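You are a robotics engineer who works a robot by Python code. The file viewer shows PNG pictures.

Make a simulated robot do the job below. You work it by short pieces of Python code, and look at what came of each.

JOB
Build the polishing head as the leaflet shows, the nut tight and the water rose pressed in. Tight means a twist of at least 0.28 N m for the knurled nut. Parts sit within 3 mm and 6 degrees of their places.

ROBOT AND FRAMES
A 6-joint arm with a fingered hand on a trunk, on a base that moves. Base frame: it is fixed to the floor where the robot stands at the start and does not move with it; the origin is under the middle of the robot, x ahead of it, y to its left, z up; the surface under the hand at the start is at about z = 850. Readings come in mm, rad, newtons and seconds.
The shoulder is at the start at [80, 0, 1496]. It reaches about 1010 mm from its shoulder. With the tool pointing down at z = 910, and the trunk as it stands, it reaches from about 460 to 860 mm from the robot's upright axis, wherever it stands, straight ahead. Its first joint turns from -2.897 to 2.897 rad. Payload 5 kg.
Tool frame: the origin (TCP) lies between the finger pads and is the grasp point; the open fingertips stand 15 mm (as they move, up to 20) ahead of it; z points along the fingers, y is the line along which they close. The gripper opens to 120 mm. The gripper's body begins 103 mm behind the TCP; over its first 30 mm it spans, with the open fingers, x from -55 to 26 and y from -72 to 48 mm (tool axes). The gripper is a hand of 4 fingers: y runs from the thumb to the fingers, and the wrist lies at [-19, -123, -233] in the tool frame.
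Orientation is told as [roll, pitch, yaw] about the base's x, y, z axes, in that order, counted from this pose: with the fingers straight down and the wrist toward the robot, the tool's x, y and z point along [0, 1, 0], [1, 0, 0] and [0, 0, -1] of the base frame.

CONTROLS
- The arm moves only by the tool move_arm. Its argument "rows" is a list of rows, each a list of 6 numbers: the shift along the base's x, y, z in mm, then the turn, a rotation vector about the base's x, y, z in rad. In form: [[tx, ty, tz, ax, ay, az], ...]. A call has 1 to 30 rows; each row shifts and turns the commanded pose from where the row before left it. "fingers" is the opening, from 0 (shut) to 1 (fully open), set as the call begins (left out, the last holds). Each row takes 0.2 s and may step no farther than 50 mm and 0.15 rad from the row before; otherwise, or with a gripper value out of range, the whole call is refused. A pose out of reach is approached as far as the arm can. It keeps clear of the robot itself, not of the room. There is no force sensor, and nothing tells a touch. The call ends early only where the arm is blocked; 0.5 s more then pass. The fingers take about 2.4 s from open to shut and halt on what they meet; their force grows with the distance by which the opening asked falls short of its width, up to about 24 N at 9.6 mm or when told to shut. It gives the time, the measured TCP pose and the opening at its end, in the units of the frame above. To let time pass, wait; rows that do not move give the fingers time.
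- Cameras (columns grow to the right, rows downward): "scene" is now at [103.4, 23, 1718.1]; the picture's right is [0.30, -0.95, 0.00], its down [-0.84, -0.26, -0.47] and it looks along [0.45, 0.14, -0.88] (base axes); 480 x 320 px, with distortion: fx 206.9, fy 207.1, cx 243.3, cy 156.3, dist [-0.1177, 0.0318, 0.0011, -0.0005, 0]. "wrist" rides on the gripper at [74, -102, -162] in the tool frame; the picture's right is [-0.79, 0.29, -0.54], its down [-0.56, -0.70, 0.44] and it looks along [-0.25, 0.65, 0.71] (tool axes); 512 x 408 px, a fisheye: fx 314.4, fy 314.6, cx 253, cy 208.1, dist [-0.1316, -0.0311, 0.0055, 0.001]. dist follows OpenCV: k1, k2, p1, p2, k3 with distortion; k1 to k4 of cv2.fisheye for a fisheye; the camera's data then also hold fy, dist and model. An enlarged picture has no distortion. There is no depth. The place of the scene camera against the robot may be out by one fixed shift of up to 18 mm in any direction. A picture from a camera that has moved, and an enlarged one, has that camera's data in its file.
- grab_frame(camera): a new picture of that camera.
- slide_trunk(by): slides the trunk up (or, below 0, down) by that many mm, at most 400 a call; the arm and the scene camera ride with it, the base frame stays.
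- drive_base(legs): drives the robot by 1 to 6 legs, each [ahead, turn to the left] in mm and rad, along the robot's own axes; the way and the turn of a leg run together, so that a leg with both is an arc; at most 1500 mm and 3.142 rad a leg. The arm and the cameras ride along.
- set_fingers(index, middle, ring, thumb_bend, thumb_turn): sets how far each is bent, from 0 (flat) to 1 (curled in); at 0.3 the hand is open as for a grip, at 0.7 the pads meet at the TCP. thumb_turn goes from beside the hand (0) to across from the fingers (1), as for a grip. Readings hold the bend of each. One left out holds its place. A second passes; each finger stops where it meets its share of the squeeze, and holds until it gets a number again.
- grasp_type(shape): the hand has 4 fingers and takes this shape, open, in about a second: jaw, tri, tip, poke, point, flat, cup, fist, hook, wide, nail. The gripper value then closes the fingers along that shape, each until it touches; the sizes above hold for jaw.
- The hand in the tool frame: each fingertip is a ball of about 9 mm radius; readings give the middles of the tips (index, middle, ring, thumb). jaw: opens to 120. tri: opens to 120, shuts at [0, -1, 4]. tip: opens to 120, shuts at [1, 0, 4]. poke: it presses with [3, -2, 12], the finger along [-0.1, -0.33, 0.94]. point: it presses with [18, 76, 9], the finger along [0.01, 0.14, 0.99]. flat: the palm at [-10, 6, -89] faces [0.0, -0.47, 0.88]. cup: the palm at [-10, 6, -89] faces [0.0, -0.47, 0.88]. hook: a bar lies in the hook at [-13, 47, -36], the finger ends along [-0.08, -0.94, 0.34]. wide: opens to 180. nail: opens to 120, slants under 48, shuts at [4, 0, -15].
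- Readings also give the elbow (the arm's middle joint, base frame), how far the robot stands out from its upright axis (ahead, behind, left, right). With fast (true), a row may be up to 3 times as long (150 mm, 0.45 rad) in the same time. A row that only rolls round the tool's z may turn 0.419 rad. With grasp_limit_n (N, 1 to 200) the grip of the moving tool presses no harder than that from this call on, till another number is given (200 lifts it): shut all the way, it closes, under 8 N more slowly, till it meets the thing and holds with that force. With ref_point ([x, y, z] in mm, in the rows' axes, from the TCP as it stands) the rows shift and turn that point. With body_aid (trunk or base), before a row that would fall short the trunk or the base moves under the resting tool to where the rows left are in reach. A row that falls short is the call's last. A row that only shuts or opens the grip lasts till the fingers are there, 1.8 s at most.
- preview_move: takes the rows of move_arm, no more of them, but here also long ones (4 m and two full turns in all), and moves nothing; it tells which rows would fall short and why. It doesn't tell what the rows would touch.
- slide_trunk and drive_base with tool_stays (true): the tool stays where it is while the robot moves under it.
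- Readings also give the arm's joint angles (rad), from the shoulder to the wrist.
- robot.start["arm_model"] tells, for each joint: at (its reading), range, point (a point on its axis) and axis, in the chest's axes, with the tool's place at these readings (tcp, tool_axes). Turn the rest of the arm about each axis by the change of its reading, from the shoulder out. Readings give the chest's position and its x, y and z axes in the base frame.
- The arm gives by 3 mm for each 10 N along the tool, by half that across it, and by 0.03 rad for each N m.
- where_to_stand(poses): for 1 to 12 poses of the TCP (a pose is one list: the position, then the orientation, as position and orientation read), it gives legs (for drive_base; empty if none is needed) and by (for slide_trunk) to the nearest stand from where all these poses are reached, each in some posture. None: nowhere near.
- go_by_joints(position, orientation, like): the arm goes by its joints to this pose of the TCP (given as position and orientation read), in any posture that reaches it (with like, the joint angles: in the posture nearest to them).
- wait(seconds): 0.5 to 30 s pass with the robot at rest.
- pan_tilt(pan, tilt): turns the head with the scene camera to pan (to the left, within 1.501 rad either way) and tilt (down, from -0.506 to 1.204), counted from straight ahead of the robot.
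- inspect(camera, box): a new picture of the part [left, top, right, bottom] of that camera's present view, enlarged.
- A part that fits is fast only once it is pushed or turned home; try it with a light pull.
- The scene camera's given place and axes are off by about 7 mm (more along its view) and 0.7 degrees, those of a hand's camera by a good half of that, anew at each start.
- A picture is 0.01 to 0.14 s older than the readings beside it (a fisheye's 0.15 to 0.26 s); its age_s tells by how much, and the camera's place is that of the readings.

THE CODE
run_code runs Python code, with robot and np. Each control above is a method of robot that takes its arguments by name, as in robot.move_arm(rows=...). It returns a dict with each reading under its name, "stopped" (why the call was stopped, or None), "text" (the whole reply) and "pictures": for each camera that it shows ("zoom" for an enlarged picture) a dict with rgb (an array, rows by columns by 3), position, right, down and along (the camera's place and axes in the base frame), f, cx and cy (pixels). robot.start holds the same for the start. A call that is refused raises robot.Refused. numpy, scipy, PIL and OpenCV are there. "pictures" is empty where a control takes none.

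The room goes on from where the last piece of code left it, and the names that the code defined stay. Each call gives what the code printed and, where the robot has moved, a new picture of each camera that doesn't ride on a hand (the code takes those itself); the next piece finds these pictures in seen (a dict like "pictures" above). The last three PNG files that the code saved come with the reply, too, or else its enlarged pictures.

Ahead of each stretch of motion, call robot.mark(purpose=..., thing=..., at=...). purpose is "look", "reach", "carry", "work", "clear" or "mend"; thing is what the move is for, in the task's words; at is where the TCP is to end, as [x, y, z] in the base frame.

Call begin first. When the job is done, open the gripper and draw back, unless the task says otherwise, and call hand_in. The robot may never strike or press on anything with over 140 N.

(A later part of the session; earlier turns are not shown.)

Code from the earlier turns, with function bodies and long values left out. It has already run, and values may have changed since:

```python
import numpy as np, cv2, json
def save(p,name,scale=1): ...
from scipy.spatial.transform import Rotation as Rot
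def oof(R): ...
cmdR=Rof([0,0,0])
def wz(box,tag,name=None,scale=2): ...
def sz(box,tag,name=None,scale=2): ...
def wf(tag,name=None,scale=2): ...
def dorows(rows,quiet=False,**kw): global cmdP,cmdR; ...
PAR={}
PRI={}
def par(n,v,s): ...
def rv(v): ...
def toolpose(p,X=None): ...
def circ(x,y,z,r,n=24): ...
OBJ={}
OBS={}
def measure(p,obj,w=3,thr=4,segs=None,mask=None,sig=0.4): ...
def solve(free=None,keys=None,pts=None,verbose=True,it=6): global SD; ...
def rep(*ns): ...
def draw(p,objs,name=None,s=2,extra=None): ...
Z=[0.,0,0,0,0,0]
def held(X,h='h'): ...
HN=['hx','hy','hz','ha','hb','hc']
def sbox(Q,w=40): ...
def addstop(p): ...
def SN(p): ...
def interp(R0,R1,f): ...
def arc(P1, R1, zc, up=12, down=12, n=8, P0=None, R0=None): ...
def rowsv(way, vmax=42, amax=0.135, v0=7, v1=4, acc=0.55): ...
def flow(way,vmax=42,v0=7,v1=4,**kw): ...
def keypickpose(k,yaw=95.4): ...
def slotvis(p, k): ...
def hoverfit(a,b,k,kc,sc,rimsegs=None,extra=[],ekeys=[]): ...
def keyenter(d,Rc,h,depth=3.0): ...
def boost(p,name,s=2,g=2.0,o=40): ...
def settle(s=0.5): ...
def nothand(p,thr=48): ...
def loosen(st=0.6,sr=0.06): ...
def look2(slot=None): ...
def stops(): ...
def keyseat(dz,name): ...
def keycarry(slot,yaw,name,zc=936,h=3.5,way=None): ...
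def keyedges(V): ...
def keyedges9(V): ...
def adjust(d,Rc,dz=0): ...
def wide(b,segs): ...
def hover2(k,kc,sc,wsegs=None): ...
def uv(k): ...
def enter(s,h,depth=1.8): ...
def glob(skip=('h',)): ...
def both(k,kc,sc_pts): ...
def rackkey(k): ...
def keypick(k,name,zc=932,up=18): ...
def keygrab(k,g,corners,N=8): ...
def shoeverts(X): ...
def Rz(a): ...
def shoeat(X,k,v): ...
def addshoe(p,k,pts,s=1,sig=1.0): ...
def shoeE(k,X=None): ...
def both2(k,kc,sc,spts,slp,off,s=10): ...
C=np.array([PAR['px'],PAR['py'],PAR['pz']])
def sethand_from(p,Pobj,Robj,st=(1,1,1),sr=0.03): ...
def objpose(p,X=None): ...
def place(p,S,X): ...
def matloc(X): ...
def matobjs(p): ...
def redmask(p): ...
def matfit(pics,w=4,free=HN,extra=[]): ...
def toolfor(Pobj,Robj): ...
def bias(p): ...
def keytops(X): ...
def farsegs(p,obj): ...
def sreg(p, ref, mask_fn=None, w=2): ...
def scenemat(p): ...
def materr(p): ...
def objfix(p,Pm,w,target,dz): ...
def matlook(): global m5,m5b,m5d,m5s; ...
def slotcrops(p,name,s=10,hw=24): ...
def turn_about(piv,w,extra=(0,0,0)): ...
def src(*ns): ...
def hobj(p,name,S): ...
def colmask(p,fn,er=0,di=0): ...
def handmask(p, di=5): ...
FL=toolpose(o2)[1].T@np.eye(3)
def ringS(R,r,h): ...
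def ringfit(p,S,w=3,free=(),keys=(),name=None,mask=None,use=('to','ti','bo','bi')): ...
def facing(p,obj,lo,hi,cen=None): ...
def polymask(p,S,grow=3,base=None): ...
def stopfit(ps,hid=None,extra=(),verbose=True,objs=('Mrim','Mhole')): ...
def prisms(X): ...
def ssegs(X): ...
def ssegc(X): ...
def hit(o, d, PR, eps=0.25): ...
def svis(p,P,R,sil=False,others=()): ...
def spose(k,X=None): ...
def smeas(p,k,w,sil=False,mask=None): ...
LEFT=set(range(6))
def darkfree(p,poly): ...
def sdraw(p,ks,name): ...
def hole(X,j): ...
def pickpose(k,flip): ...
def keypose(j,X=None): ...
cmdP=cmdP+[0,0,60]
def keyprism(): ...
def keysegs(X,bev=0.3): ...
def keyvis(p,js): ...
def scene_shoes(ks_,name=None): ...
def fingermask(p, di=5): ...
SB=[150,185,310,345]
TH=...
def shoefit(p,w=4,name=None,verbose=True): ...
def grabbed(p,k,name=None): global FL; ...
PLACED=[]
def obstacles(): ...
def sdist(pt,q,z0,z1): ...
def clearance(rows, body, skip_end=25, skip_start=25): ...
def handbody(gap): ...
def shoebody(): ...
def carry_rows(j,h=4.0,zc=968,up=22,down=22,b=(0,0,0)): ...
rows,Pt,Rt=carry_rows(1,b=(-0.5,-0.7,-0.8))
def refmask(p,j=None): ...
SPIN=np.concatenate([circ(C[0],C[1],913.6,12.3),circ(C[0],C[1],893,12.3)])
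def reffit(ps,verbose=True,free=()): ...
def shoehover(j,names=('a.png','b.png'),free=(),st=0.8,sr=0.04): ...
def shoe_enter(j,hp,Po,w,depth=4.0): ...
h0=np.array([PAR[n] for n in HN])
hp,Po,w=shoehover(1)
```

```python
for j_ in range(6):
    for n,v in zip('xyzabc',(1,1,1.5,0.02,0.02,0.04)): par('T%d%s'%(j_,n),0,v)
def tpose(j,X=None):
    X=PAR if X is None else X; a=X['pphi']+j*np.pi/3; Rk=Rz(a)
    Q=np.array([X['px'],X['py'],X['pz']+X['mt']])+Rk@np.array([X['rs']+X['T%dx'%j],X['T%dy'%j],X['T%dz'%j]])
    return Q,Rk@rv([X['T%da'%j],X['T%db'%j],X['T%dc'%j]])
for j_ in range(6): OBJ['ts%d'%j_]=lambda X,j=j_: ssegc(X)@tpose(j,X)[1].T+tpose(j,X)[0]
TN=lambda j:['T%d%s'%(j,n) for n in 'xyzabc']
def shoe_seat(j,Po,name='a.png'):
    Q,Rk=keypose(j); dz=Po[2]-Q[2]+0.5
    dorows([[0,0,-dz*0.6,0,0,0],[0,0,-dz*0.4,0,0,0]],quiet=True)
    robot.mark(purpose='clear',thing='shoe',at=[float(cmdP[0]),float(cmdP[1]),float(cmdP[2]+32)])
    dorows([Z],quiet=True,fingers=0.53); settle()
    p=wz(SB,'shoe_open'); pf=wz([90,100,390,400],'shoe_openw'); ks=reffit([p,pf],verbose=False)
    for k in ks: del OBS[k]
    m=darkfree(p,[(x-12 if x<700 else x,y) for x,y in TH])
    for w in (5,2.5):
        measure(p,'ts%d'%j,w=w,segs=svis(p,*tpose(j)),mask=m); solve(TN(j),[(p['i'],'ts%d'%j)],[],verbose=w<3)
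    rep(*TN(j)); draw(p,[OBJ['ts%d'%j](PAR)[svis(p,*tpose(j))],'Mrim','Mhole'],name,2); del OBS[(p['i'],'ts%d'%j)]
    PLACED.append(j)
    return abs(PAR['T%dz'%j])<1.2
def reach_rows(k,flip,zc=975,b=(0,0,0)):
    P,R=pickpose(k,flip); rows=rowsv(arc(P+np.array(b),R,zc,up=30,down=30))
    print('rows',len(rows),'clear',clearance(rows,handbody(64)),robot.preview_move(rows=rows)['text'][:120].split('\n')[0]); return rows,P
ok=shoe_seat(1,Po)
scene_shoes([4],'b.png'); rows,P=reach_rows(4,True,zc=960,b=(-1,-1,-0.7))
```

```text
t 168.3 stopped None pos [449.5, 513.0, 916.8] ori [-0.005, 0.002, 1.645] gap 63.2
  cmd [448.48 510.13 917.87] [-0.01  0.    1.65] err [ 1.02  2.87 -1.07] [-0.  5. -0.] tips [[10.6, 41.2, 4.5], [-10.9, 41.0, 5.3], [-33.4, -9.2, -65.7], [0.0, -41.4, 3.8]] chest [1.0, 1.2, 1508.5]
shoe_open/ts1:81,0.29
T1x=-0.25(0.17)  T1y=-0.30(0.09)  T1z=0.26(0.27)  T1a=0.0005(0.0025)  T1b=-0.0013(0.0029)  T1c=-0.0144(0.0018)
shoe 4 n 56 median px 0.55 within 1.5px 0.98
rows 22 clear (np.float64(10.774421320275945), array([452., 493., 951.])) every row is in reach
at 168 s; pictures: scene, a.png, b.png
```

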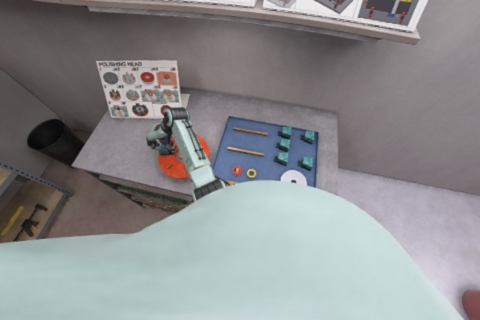

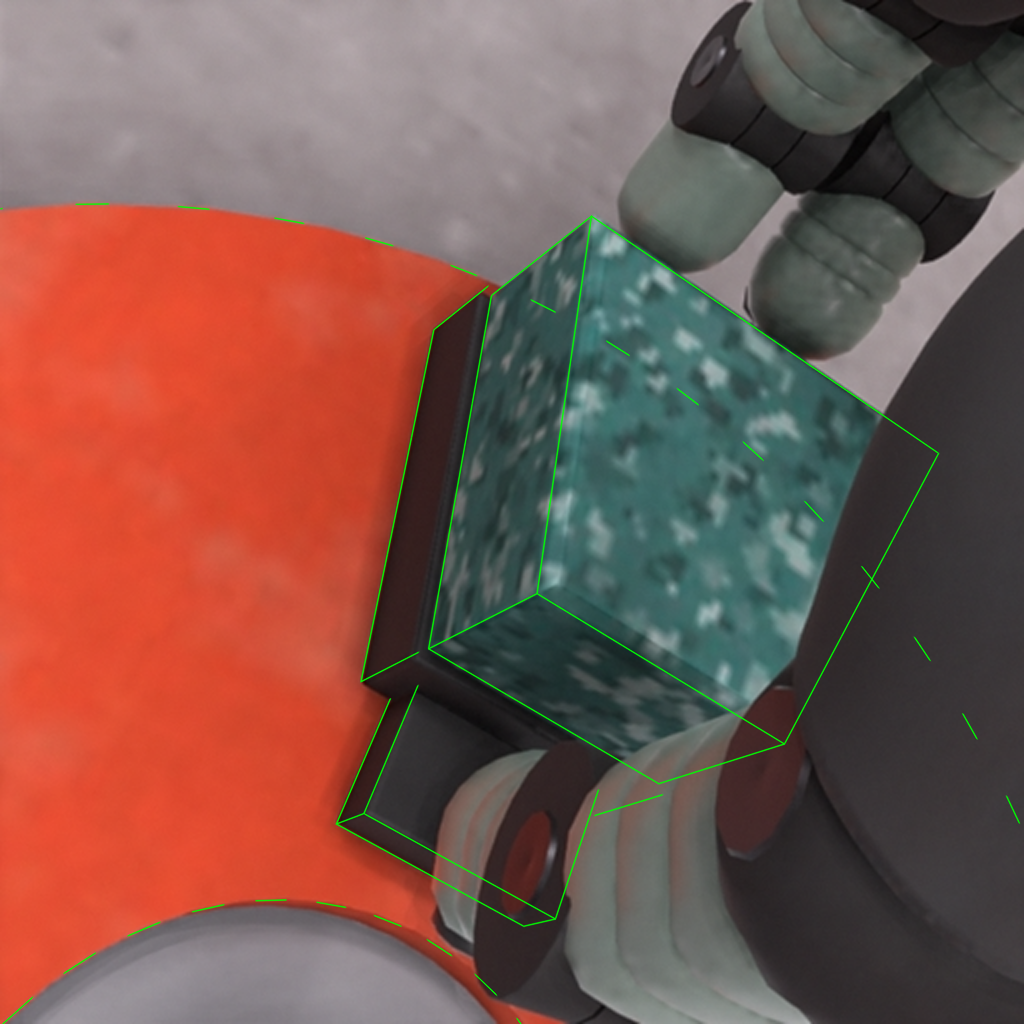

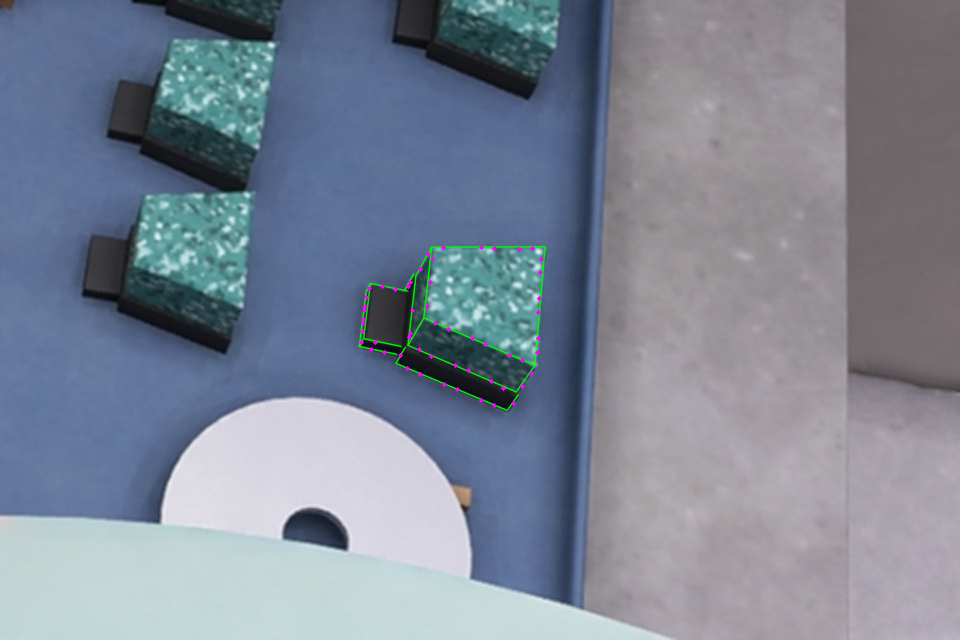

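```python
def reach_rows(k,flip,zc=975,b=(0,0,0)):
    P,R=pickpose(k,flip); rows=rowsv(arc(P+np.array(b),R,zc,up=34,down=32))
    print('rows',len(rows),'clear',clearance(rows,handbody(64)),robot.preview_move(rows=rows)['text'][:120].split('\n')[0]); return rows,P
def shoe_reach(k,rows,P,name='a.png'):
    robot.mark(purpose='reach',thing='shoe',at=[float(v) for v in P])
    dorows(rows,quiet=True); settle()
    p=wz(SB,'shoe_pre'); addstop(p); m=darkfree(p,[(x-40 if x<700 else x,y+(70 if 640<y<700 and x<700 else 0)) for x,y in TH]); KK=['S%d%s'%(k,n) for n in 'xyp']; old=np.array([PAR[n] for n in KK])
    for n,s in zip(KK,(1.5,1.5,0.02)): PRI[n]=(PAR[n],s)
    for w in (7,3):
        smeas(p,k,w,mask=m); solve(KK+SN(p)[2:3],[(p['i'],'sh%d'%k)],[],verbose=w<5)
    sdraw(p,[k],name); del OBS[(p['i'],'sh%d'%k)]
    Pt,Rt=toolpose(p); Q,Rk=spose(k); rel=Rt.T@(Q-Pt); dyaw=(np.degrees(PAR['S%dp'%k]-oof(Rt)[2])+90)%180-90
    print('shoe refit by',np.array([PAR[n] for n in KK])-old,'shoe in tool',rel,'yaw off',round(dyaw,1)); return p,rel,dyaw
def shoe_grab(k,name='b.png'):
    dorows([Z],quiet=True,fingers=0.0,grasp_limit_n=15); settle(0.5)
    p=wz(SB,'shoe_shut'); grabbed(p,k,name); LEFT.discard(k); return p
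rows,P=reach_rows(4,True,zc=962,b=(-1,-1,-0.7))
g,rel,dy=shoe_reach(4,rows,P)
if abs(rel[0])<3 and abs(rel[1])<3.5 and abs(dy)<3: g2=shoe_grab(4)
```

```text
rows 22 clear (np.float64(12.585480518457615), array([450., 502., 950.])) every row is in reach
t 173.7 stopped None pos [593.0, -132.6, 886.2] ori [0.001, -0.001, 1.642] gap 63.5
  cmd [ 593.77 -134.28  886.74] [0.   0.   1.65] err [-0.77  1.68 -0.54] [ 1.  1. -3.] tips [[10.6, 41.2, 4.5], [-10.9, 41.0, 5.3], [-33.4, -9.2, -65.7], [0.0, -41.4, 3.8]] chest [1.0, 0.8, 1508.5]
shoe_pre/sh4:89,0.39
shoe refit by [-0.18 -0.26 -0.  ] shoe in tool [-1.15 -0.99 30.61] yaw off -0.2
t 176.1 stopped None pos [592.9, -132.4, 886.0] ori [0.003, -0.002, 1.642] gap 37.7
  cmd [ 593.77 -134.28  886.74] [0.   0.   1.65] err [-0.87  1.88 -0.74] [ 2.  3. -3.] tips [[11.3, 25.6, 5.3], [-11.0, 26.9, 4.2], [-33.1, -7.4, -76.5], [0.1, -30.2, 3.5]] chest [1.1, 0.8, 1508.5]
shoe_shut/h_s:78,0.32
hx=-1.31(0.10)  hy=-2.23(0.17)  hz=30.51(0.26)  ha=-0.0015(0.0032)  hb=-0.0001(0.0024)  hc=-0.0217(0.0018)
fit 0.76 moved by [ 0.11 -1.03  0.03] [ 1.58 -0.05 21.66]
at 176 s; pictures: scene, a.png, b.png
```

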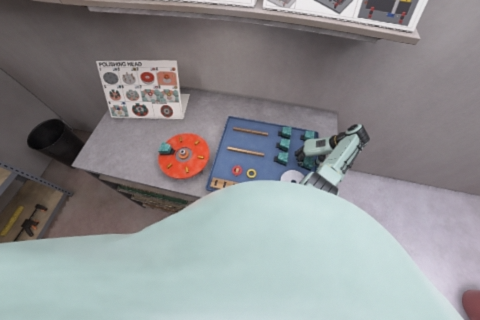

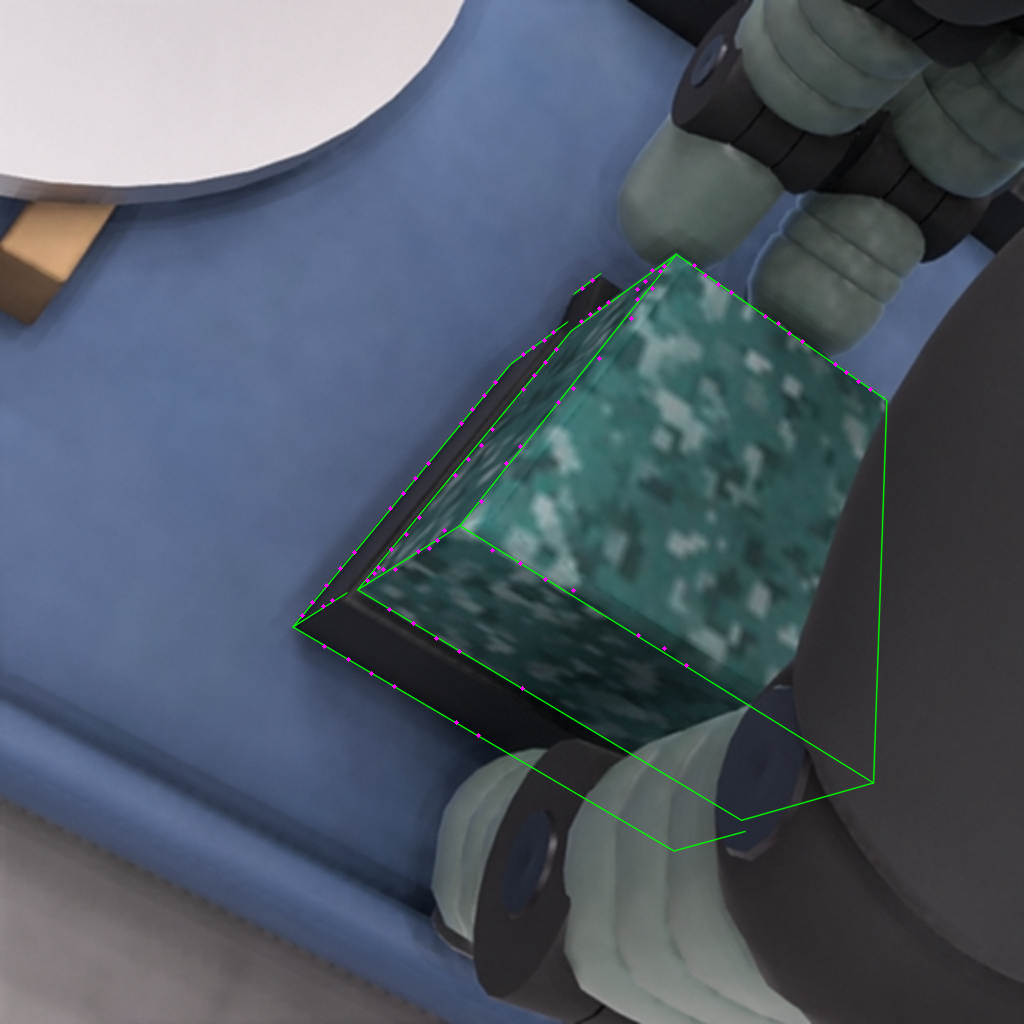

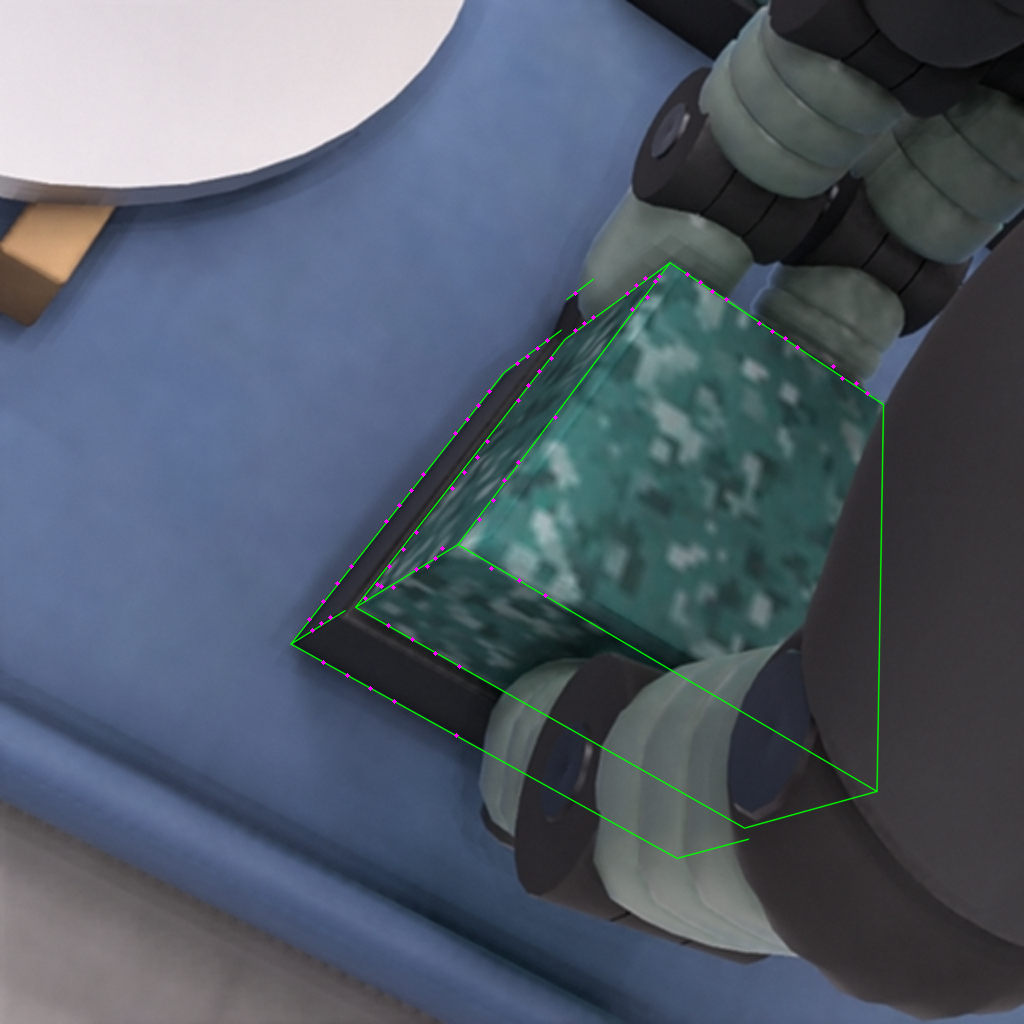

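```python
d1=wz([70,70,270,270],'disc_a'); d1f=wf('disc_af')
def shoe_carry(j,zc,up,down,b):
    rows,Pt,Rt=carry_rows(j,zc=zc,up=up,down=down,b=b); cl=clearance(rows,shoebody()); t=robot.preview_move(rows=rows)['text'].split('\n')[0]
    print(np.round(Pt,1),len(rows),cl,t)
    if cl[0]<9 or not t.startswith('every row'): return None
    robot.mark(purpose='carry',thing='shoe',at=[float(Pt[0]),float(Pt[1]),float(Pt[2]-13.3)])
    dorows(rows,quiet=True); settle()
    return shoehover(j)
out=shoe_carry(4,958,40,14,(-0.6,-1.5,0))
save(d1,'c.png',2)
```

```text
[465.4 344.1 929.1] 18 (np.float64(18.380249432646746), array([466., 339., 944.])) every row is in reach
t 180.4 stopped None pos [466.3, 344.4, 929.5] ori [0.006, 0.0, 1.644] gap 37.9
  cmd [464.75 342.62 929.12] [ 0.   -0.    1.64] err [1.55 1.78 0.38] [-1.  3. -0.] tips [[11.3, 25.6, 5.3], [-11.0, 26.9, 4.2], [-33.1, -5.1, -77.5], [0.1, -30.2, 3.5]] chest [1.2, 1.1, 1508.5]
shoe_hover/h_s:80,0.43
hx=-1.42(0.10)  hy=-2.51(0.18)  hz=30.62(0.29)  ha=-0.0025(0.0035)  hb=0.0042(0.0024)  hc=0.0001(0.0019)
shoe_hover/Mrim:18,0.26 shoe_hover/Mhole:8,0.18 shoe_hover/Otop:10,0.11 shoe_hover/keys:9,0.50 shoe_hoverw/Mrim:30,0.11 shoe_hoverw/Mhole:14,0.26 shoe_hoverw/Otop:13,0.39 shoe_hoverw/keys:13,0.31
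s180.4x=-0.55(0.09)  s180.4y=-0.36(0.04)  s180.4z=0.34(0.15)  s180.4a=0.0014(0.0011)  s180.4b=0.0006(0.0012)  s180.4c=-0.0029(0.0008)
fit 0.72 shoe - seat (u,v,z) [ 1.05  0.21 13.91] world [ 0.31 -1.03] turn mrad (u,v,z) [ -7.   1. -25.]
at 180 s; pictures: scene, a.png, b.png, c.png
```

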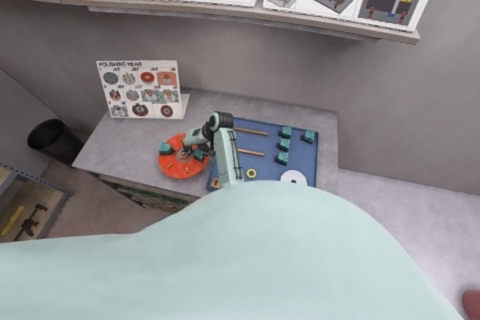

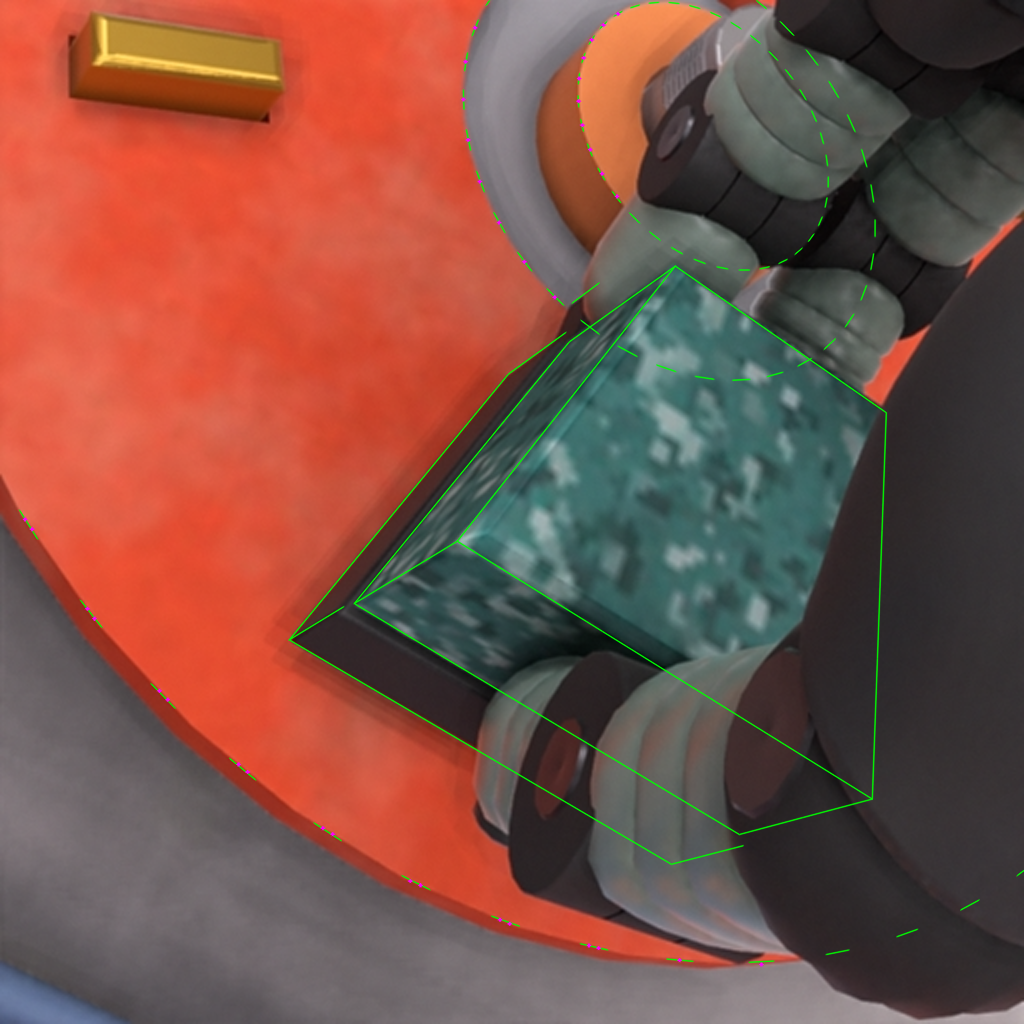

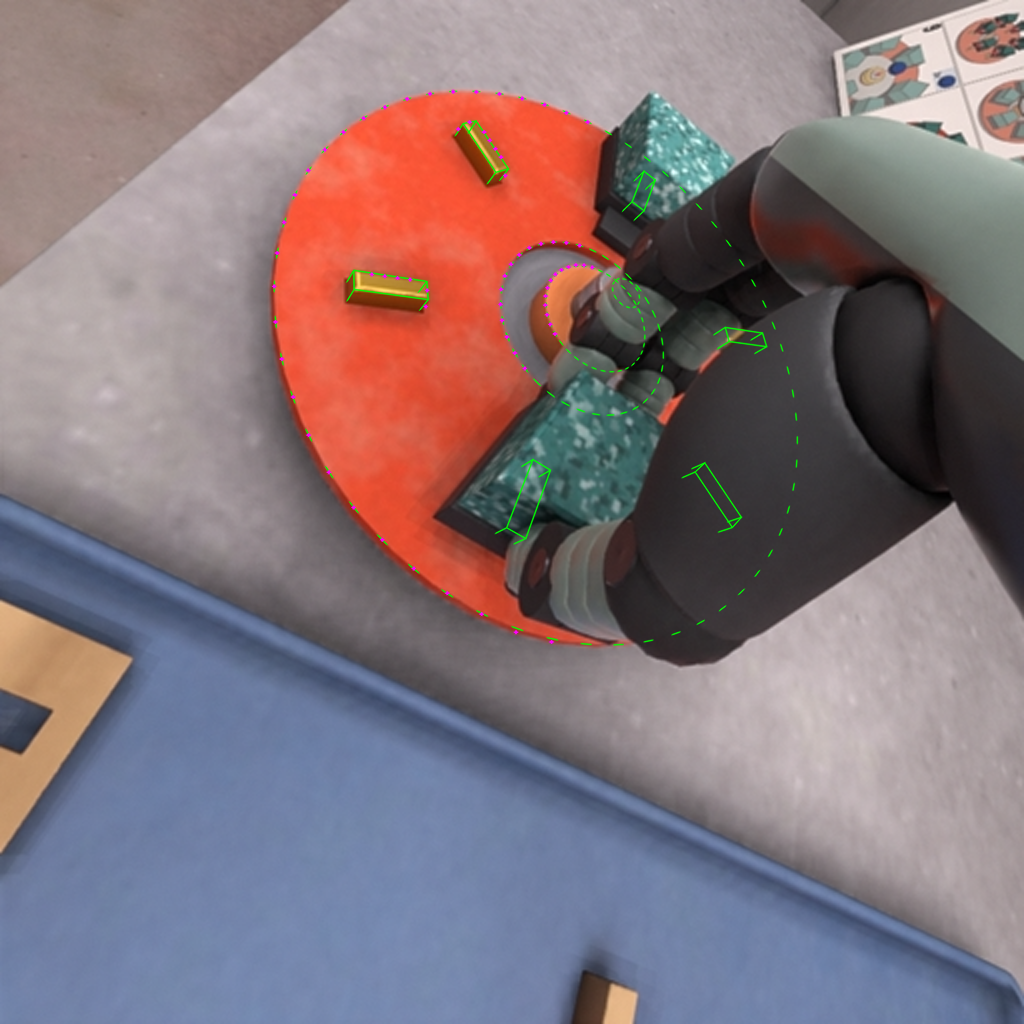

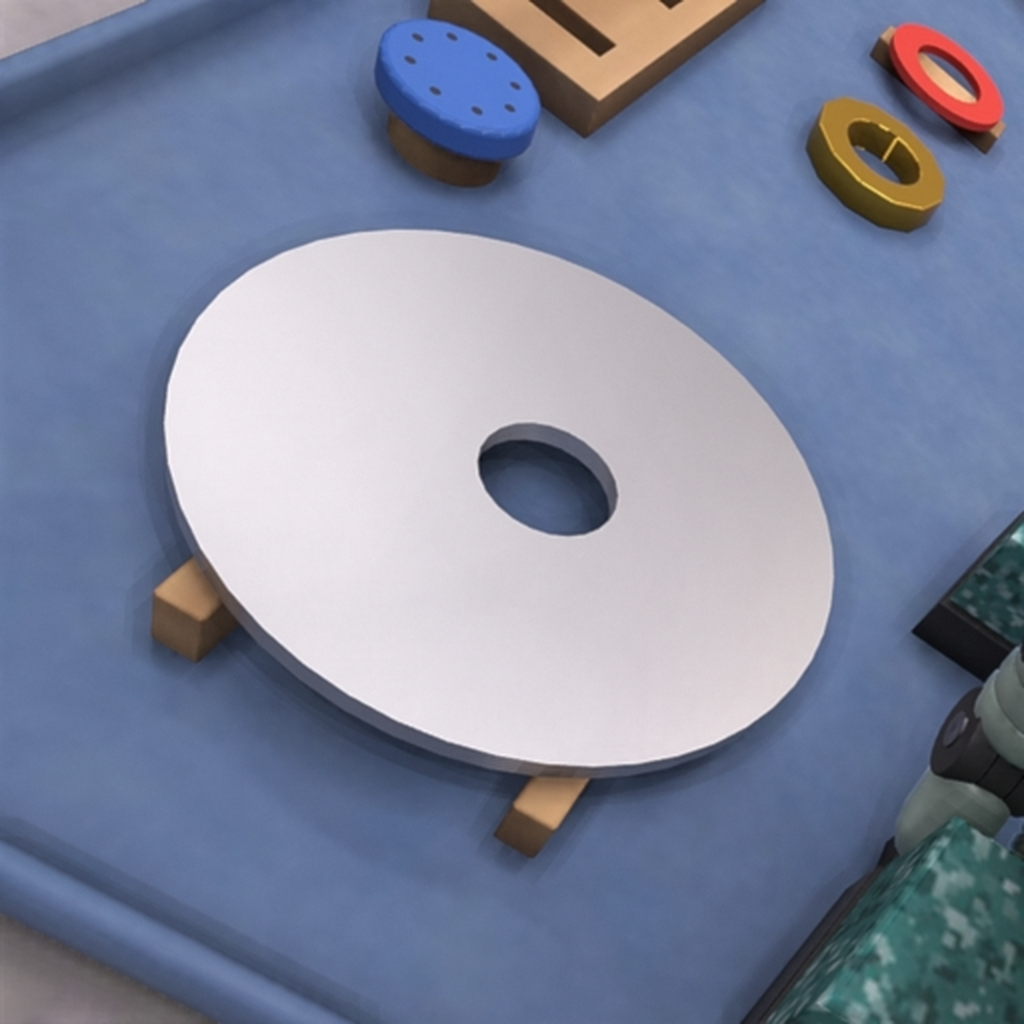

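```python
def shoe_put(j,out):
    hp,Po,w=out; h0=np.array([PAR[n] for n in HN]); shoe_enter(j,hp,Po,w)
    out=shoehover(j,names=('b.png','c.png')); dh=np.array([PAR[n] for n in HN])-h0; print('in-hand change',np.round(dh,3))
    if out[1][2]-keypose(j)[0][2]<7.0 and abs(dh[2])<1.0: return shoe_seat(j,out[1]),out
    return False,out
ok,out=shoe_put(4,out); print(ok)
```

```text
t 182.1 stopped None pos [464.8, 345.7, 920.1] ori [-0.001, -0.003, 1.672] gap 37.4
  cmd [464.17 343.61 920.5 ] [-0.   -0.    1.67] err [ 0.63  2.09 -0.4 ] [2. 3. 3.] tips [[11.3, 25.6, 5.3], [-11.0, 26.9, 4.2], [-33.1, -5.1, -77.5], [0.1, -30.2, 3.5]] chest [1.2, 1.1, 1508.5]
shoe_hover/h_s:80,0.41
hx=-1.55(0.10)  hy=-2.62(0.18)  hz=30.70(0.28)  ha=-0.0002(0.0033)  hb=0.0079(0.0023)  hc=-0.0077(0.0018)
shoe_hover/Mrim:4,2.90 shoe_hover/Mhole:6,0.15 shoe_hover/Otop:6,0.16 shoe_hover/keys:1,0.20 shoe_hoverw/Mrim:31,0.42 shoe_hoverw/Mhole:14,0.24 shoe_hoverw/Otop:12,0.51 shoe_hoverw/keys:14,0.31
s182.1x=-0.03(0.11)  s182.1y=-0.46(0.09)  s182.1z=-0.50(0.18)  s182.1a=0.0008(0.0012)  s182.1b=0.0008(0.0013)  s182.1c=-0.0008(0.0012)
fit 0.76 shoe - seat (u,v,z) [-0.43  0.31  3.79] world [0.27 0.46] turn mrad (u,v,z) [-4.  1. 13.]
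in-hand change [-0.13 -0.11  0.08  0.    0.   -0.01]
t 184.7 stopped None pos [465.3, 344.9, 916.7] ori [-0.001, -0.003, 1.672] gap 63.6
  cmd [464.17 343.61 916.21] [-0.   -0.    1.67] err [1.13 1.29 0.49] [2. 3. 3.] tips [[10.7, 40.2, 4.9], [-11.7, 39.6, 4.3], [-32.9, -7.7, -64.6], [-0.7, -42.8, 2.9]] chest [1.0, 1.0, 1508.5]
shoe_open/ts4:82,0.46
T4x=-0.03(0.18)  T4y=0.13(0.10)  T4z=1.29(0.28)  T4a=-0.0022(0.0024)  T4b=0.0033(0.0034)  T4c=0.0148(0.0018)
False
at 185 s; pictures: scene, b.png, c.png, a.png
```

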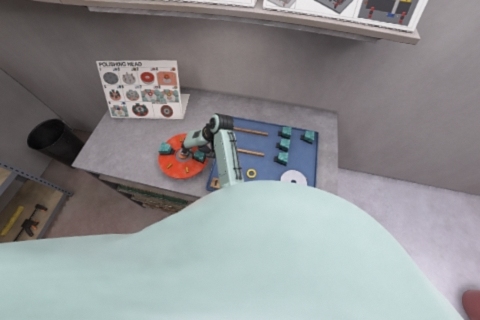

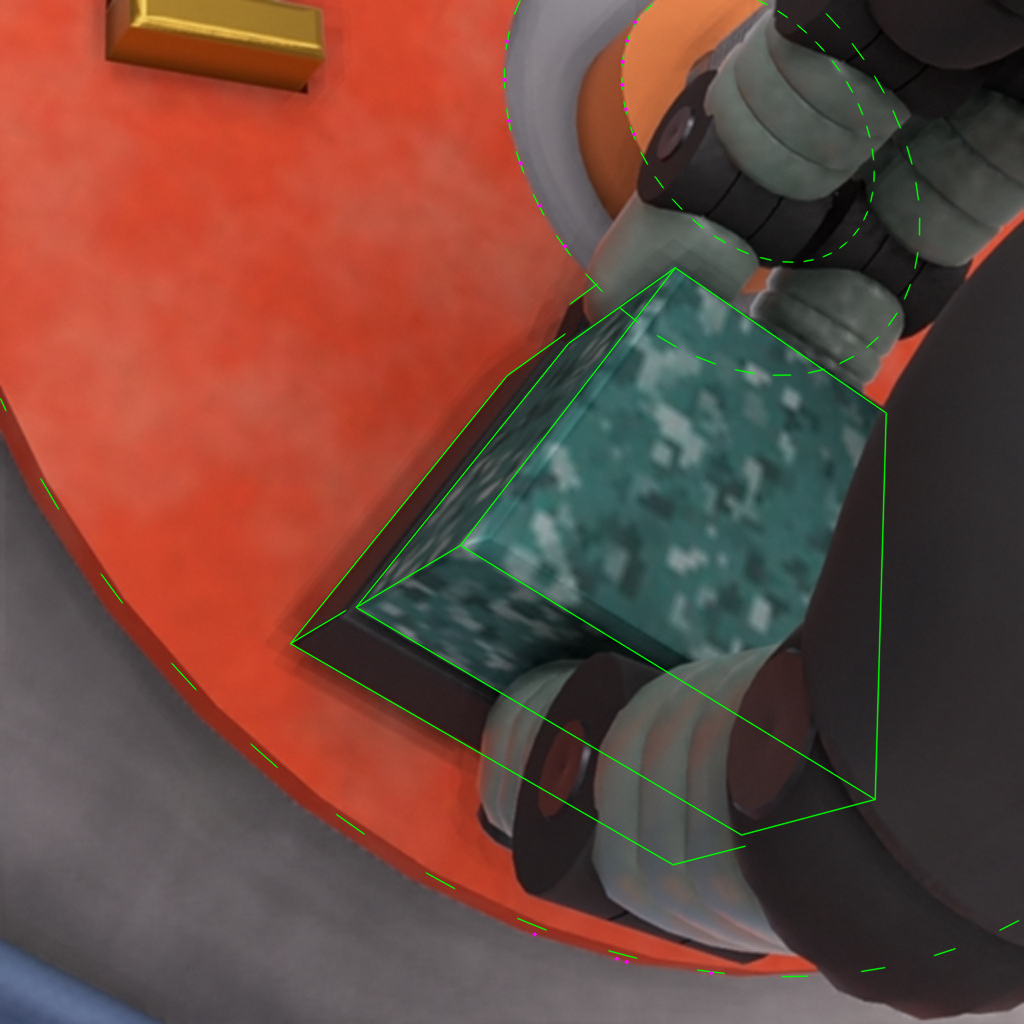

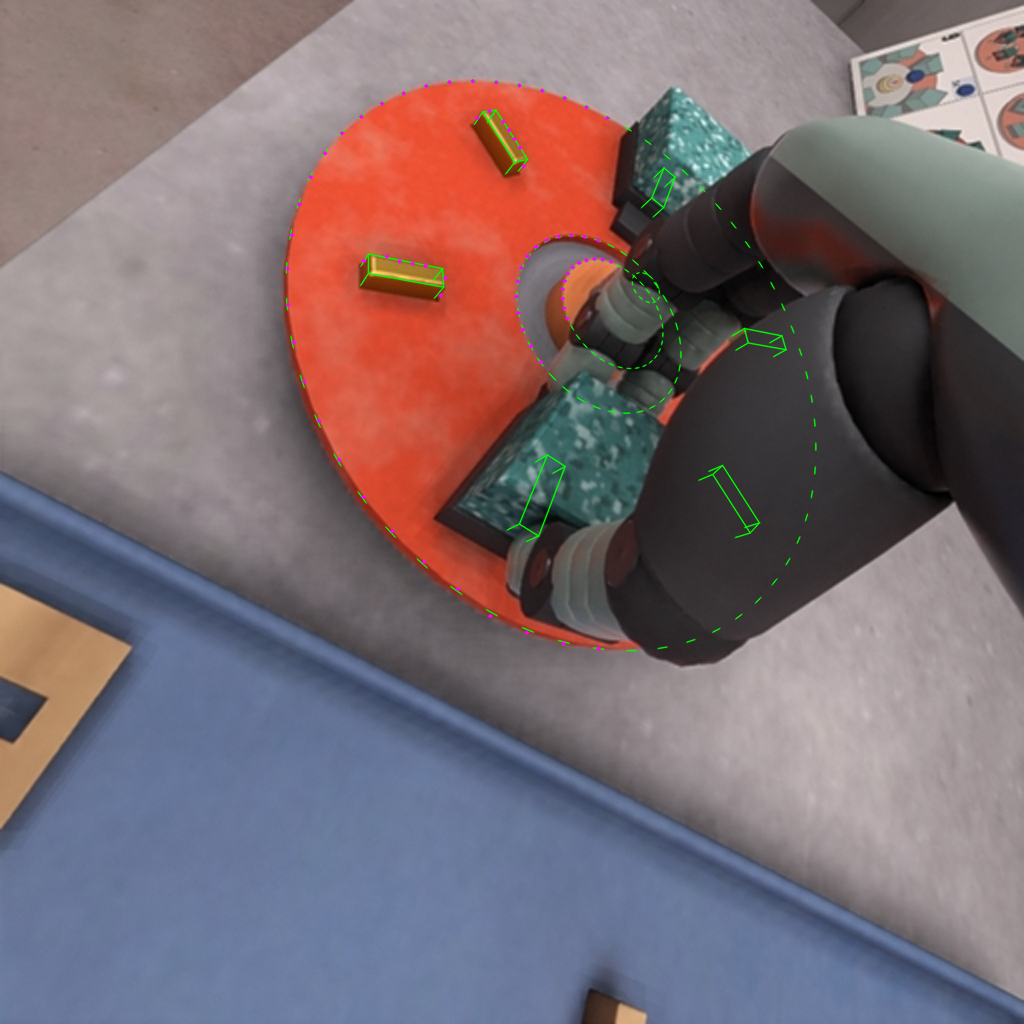

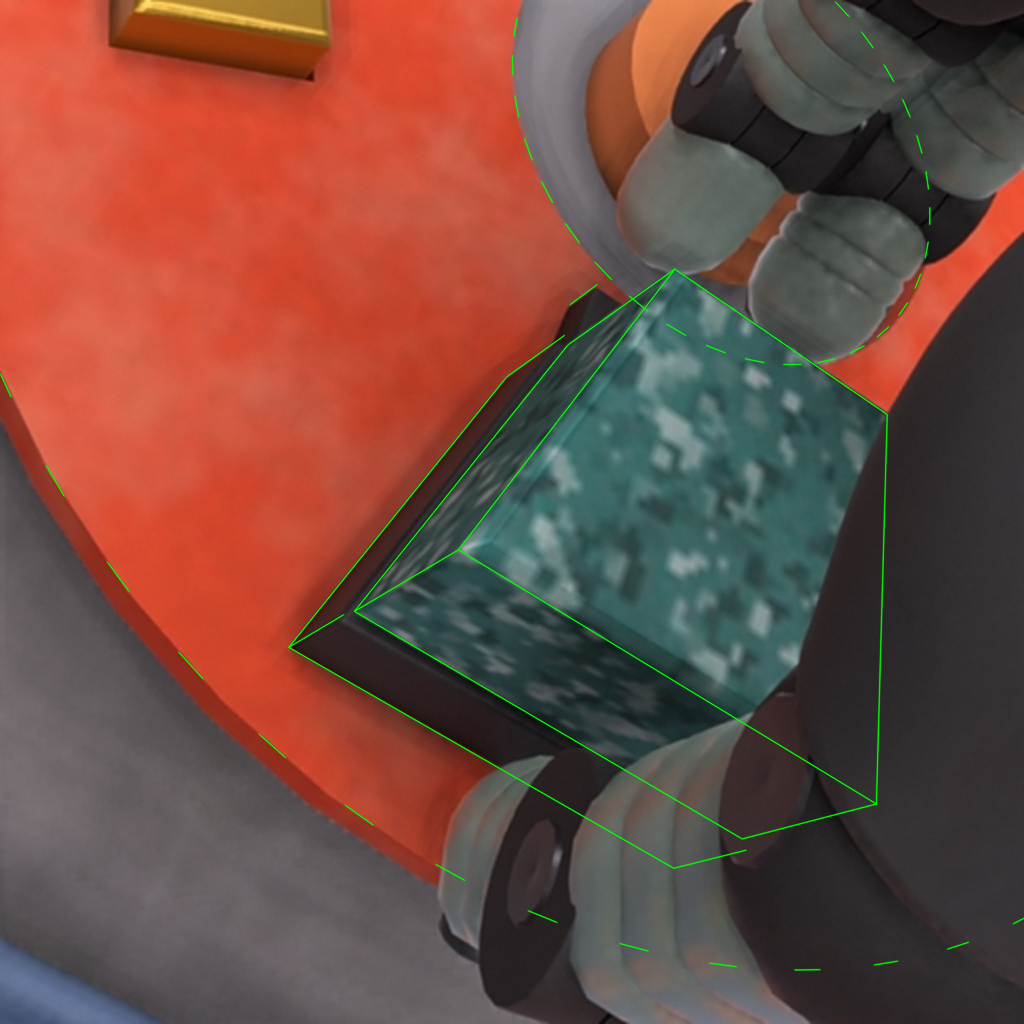

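```python
OBJ['Mrimb']=lambda X: circ(X['Mx'],X['My'],X['pz'],X['mR'],60)
def reffit(ps,verbose=True,free=()):
    for it,w in enumerate((5,2.5)):
        ks=[]
        for p in ps:
            m=refmask(p); sp=~polymask(p,SPIN,3); so=~polymask(p,np.concatenate([OBJ['Otop'](PAR),OBJ['Obot'](PAR)]),3)
            measure(p,'Mrim',w=w,mask=m&sp,segs=facing(p,'Mrim',-1,-0.02)); measure(p,'Mrimb',w=w,mask=m&sp,segs=facing(p,'Mrimb',0.02,1))
            measure(p,'Mhole',w=w,mask=m&sp&so,segs=facing(p,'Mhole',-0.0,1)); measure(p,'Otop',w=min(w,3.5),mask=m&sp); measure(p,'spi',w=min(w,3),mask=handmask(p,6)&m)
            measure(p,'keys',w=min(w,3),segs=keyvis(p,[i for i in range(6) if i not in PLACED]),mask=m&sp)
            ks+=[(p['i'],n) for n in ('Mrim','Mrimb','Mhole','Otop','spi','keys')]
        solve(SN(ps[0])+list(free),ks,[],verbose=verbose and it==1)
    if verbose: rep(*SN(ps[0]),*free)
    return ks
def placedcheck(js,name='c.png'):
    p=sz(sbox(C+[10,0,15]),'plate_s'); fr=[]
    for it,w in enumerate((3.5,2.5)):
        m=np.ones(p['rgb'].shape[:2],bool)
        for i in PLACED: m&=~polymask(p,OBJ['ts%d'%i](PAR),3)
        sp=~polymask(p,SPIN,3)
        measure(p,'Mrim',w=w,mask=m,segs=facing(p,'Mrim',-1,-0.02)); measure(p,'Mrimb',w=w,mask=m,segs=facing(p,'Mrimb',0.3,1)); measure(p,'Otop',w=w,mask=m&sp); measure(p,'spi',w=w,mask=m)
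        ks=[(p['i'],n) for n in ('Mrim','Mrimb','Otop','spi')]
        for j in js:
            measure(p,'ts%d'%j,w=w,segs=svis(p,*tpose(j),others=[tpose(i) for i in PLACED if i!=j]),mask=sp); ks.append((p['i'],'ts%d'%j))
        old={n:PAR[n] for j in js for n in TN(j)}
        if it==0:
            for j in js:
                for n,s in zip(TN(j),(0.25,0.25,1.5,0.003,0.003,0.004)): PRI[n]=(PAR[n],s)
        solve(SN(p)+[n for j in js for n in TN(j)],ks,[],verbose=it==1)
    for j in js: rep(*TN(j))
    draw(p,[OBJ['ts%d'%j](PAR)[svis(p,*tpose(j),others=[tpose(i) for i in PLACED if i!=j])] for j in js]+['Mrim','spi'],name,2)
    for k in ks: del OBS[k]
    return p
scene_shoes([2]); rows,P=reach_rows(2,True,zc=955,b=(0,-1.5,0.3))
g,rel,dy=shoe_reach(2,rows,P)
placedcheck([1,4])
if abs(rel[0])<3 and abs(rel[1])<3.5 and abs(dy)<3: g2=shoe_grab(2)
```

```text
shoe 2 n 58 median px 0.39 within 1.5px 0.84
rows 15 clear (np.float64(11.076368103427537), array([470., 327., 951.])) every row is in reach
t 188.9 stopped None pos [584.1, -18.4, 887.5] ori [0.005, 0.001, 1.687] gap 63.7
  cmd [584.13 -20.39 887.74] [0.   0.   1.68] err [-0.03  1.99 -0.24] [-2.  5.  5.] tips [[11.1, 40.6, 5.2], [-11.7, 39.6, 4.3], [-32.9, -7.7, -64.6], [-0.2, -41.7, 2.6]] chest [0.9, 0.9, 1508.5]
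shoe_pre/sh2:86,0.34
shoe refit by [ 0.86 -0.56 -0.01] shoe in tool [-1.12 -0.58 31.57] yaw off -0.6
plate_s/Mrim:28,0.08 plate_s/Mrimb:9,0.58 plate_s/Otop:28,0.08 plate_s/spi:12,0.21 plate_s/ts1:61,0.21 plate_s/ts4:66,0.18
T1x=-0.1547(0.2010)  T1y=-0.1533(0.1882)  T1z=-0.15(0.41)  T1a=0.0004(0.0027)  T1b=-0.0010(0.0028)  T1c=-0.0143(0.0033)
T4x=-0.2626(0.1707)  T4y=-0.0554(0.2046)  T4z=1.05(0.49)  T4a=-0.0018(0.0028)  T4b=0.0016(0.0026)  T4c=0.0160(0.0032)
t 191.3 stopped None pos [584.1, -18.3, 887.2] ori [0.005, -0.001, 1.687] gap 38.1
  cmd [584.13 -20.39 887.74] [0.   0.   1.68] err [-0.03  2.09 -0.54] [0. 5. 5.] tips [[11.2, 25.3, 4.3], [-12.4, 27.5, 3.7], [-33.0, -5.8, -76.6], [-0.1, -31.1, 3.2]] chest [1.0, 1.0, 1508.5]
shoe_shut/h_s:72,0.39
hx=-1.48(0.10)  hy=-2.41(0.19)  hz=32.36(0.31)  ha=0.0382(0.0064)  hb=0.0088(0.0029)  hc=-0.0009(0.0017)
fit 0.82 moved by [ 0.58 -1.61 -0.61] [-38.95   4.31   1.16]
at 191 s; pictures: scene, a.png, c.png, b.png
```

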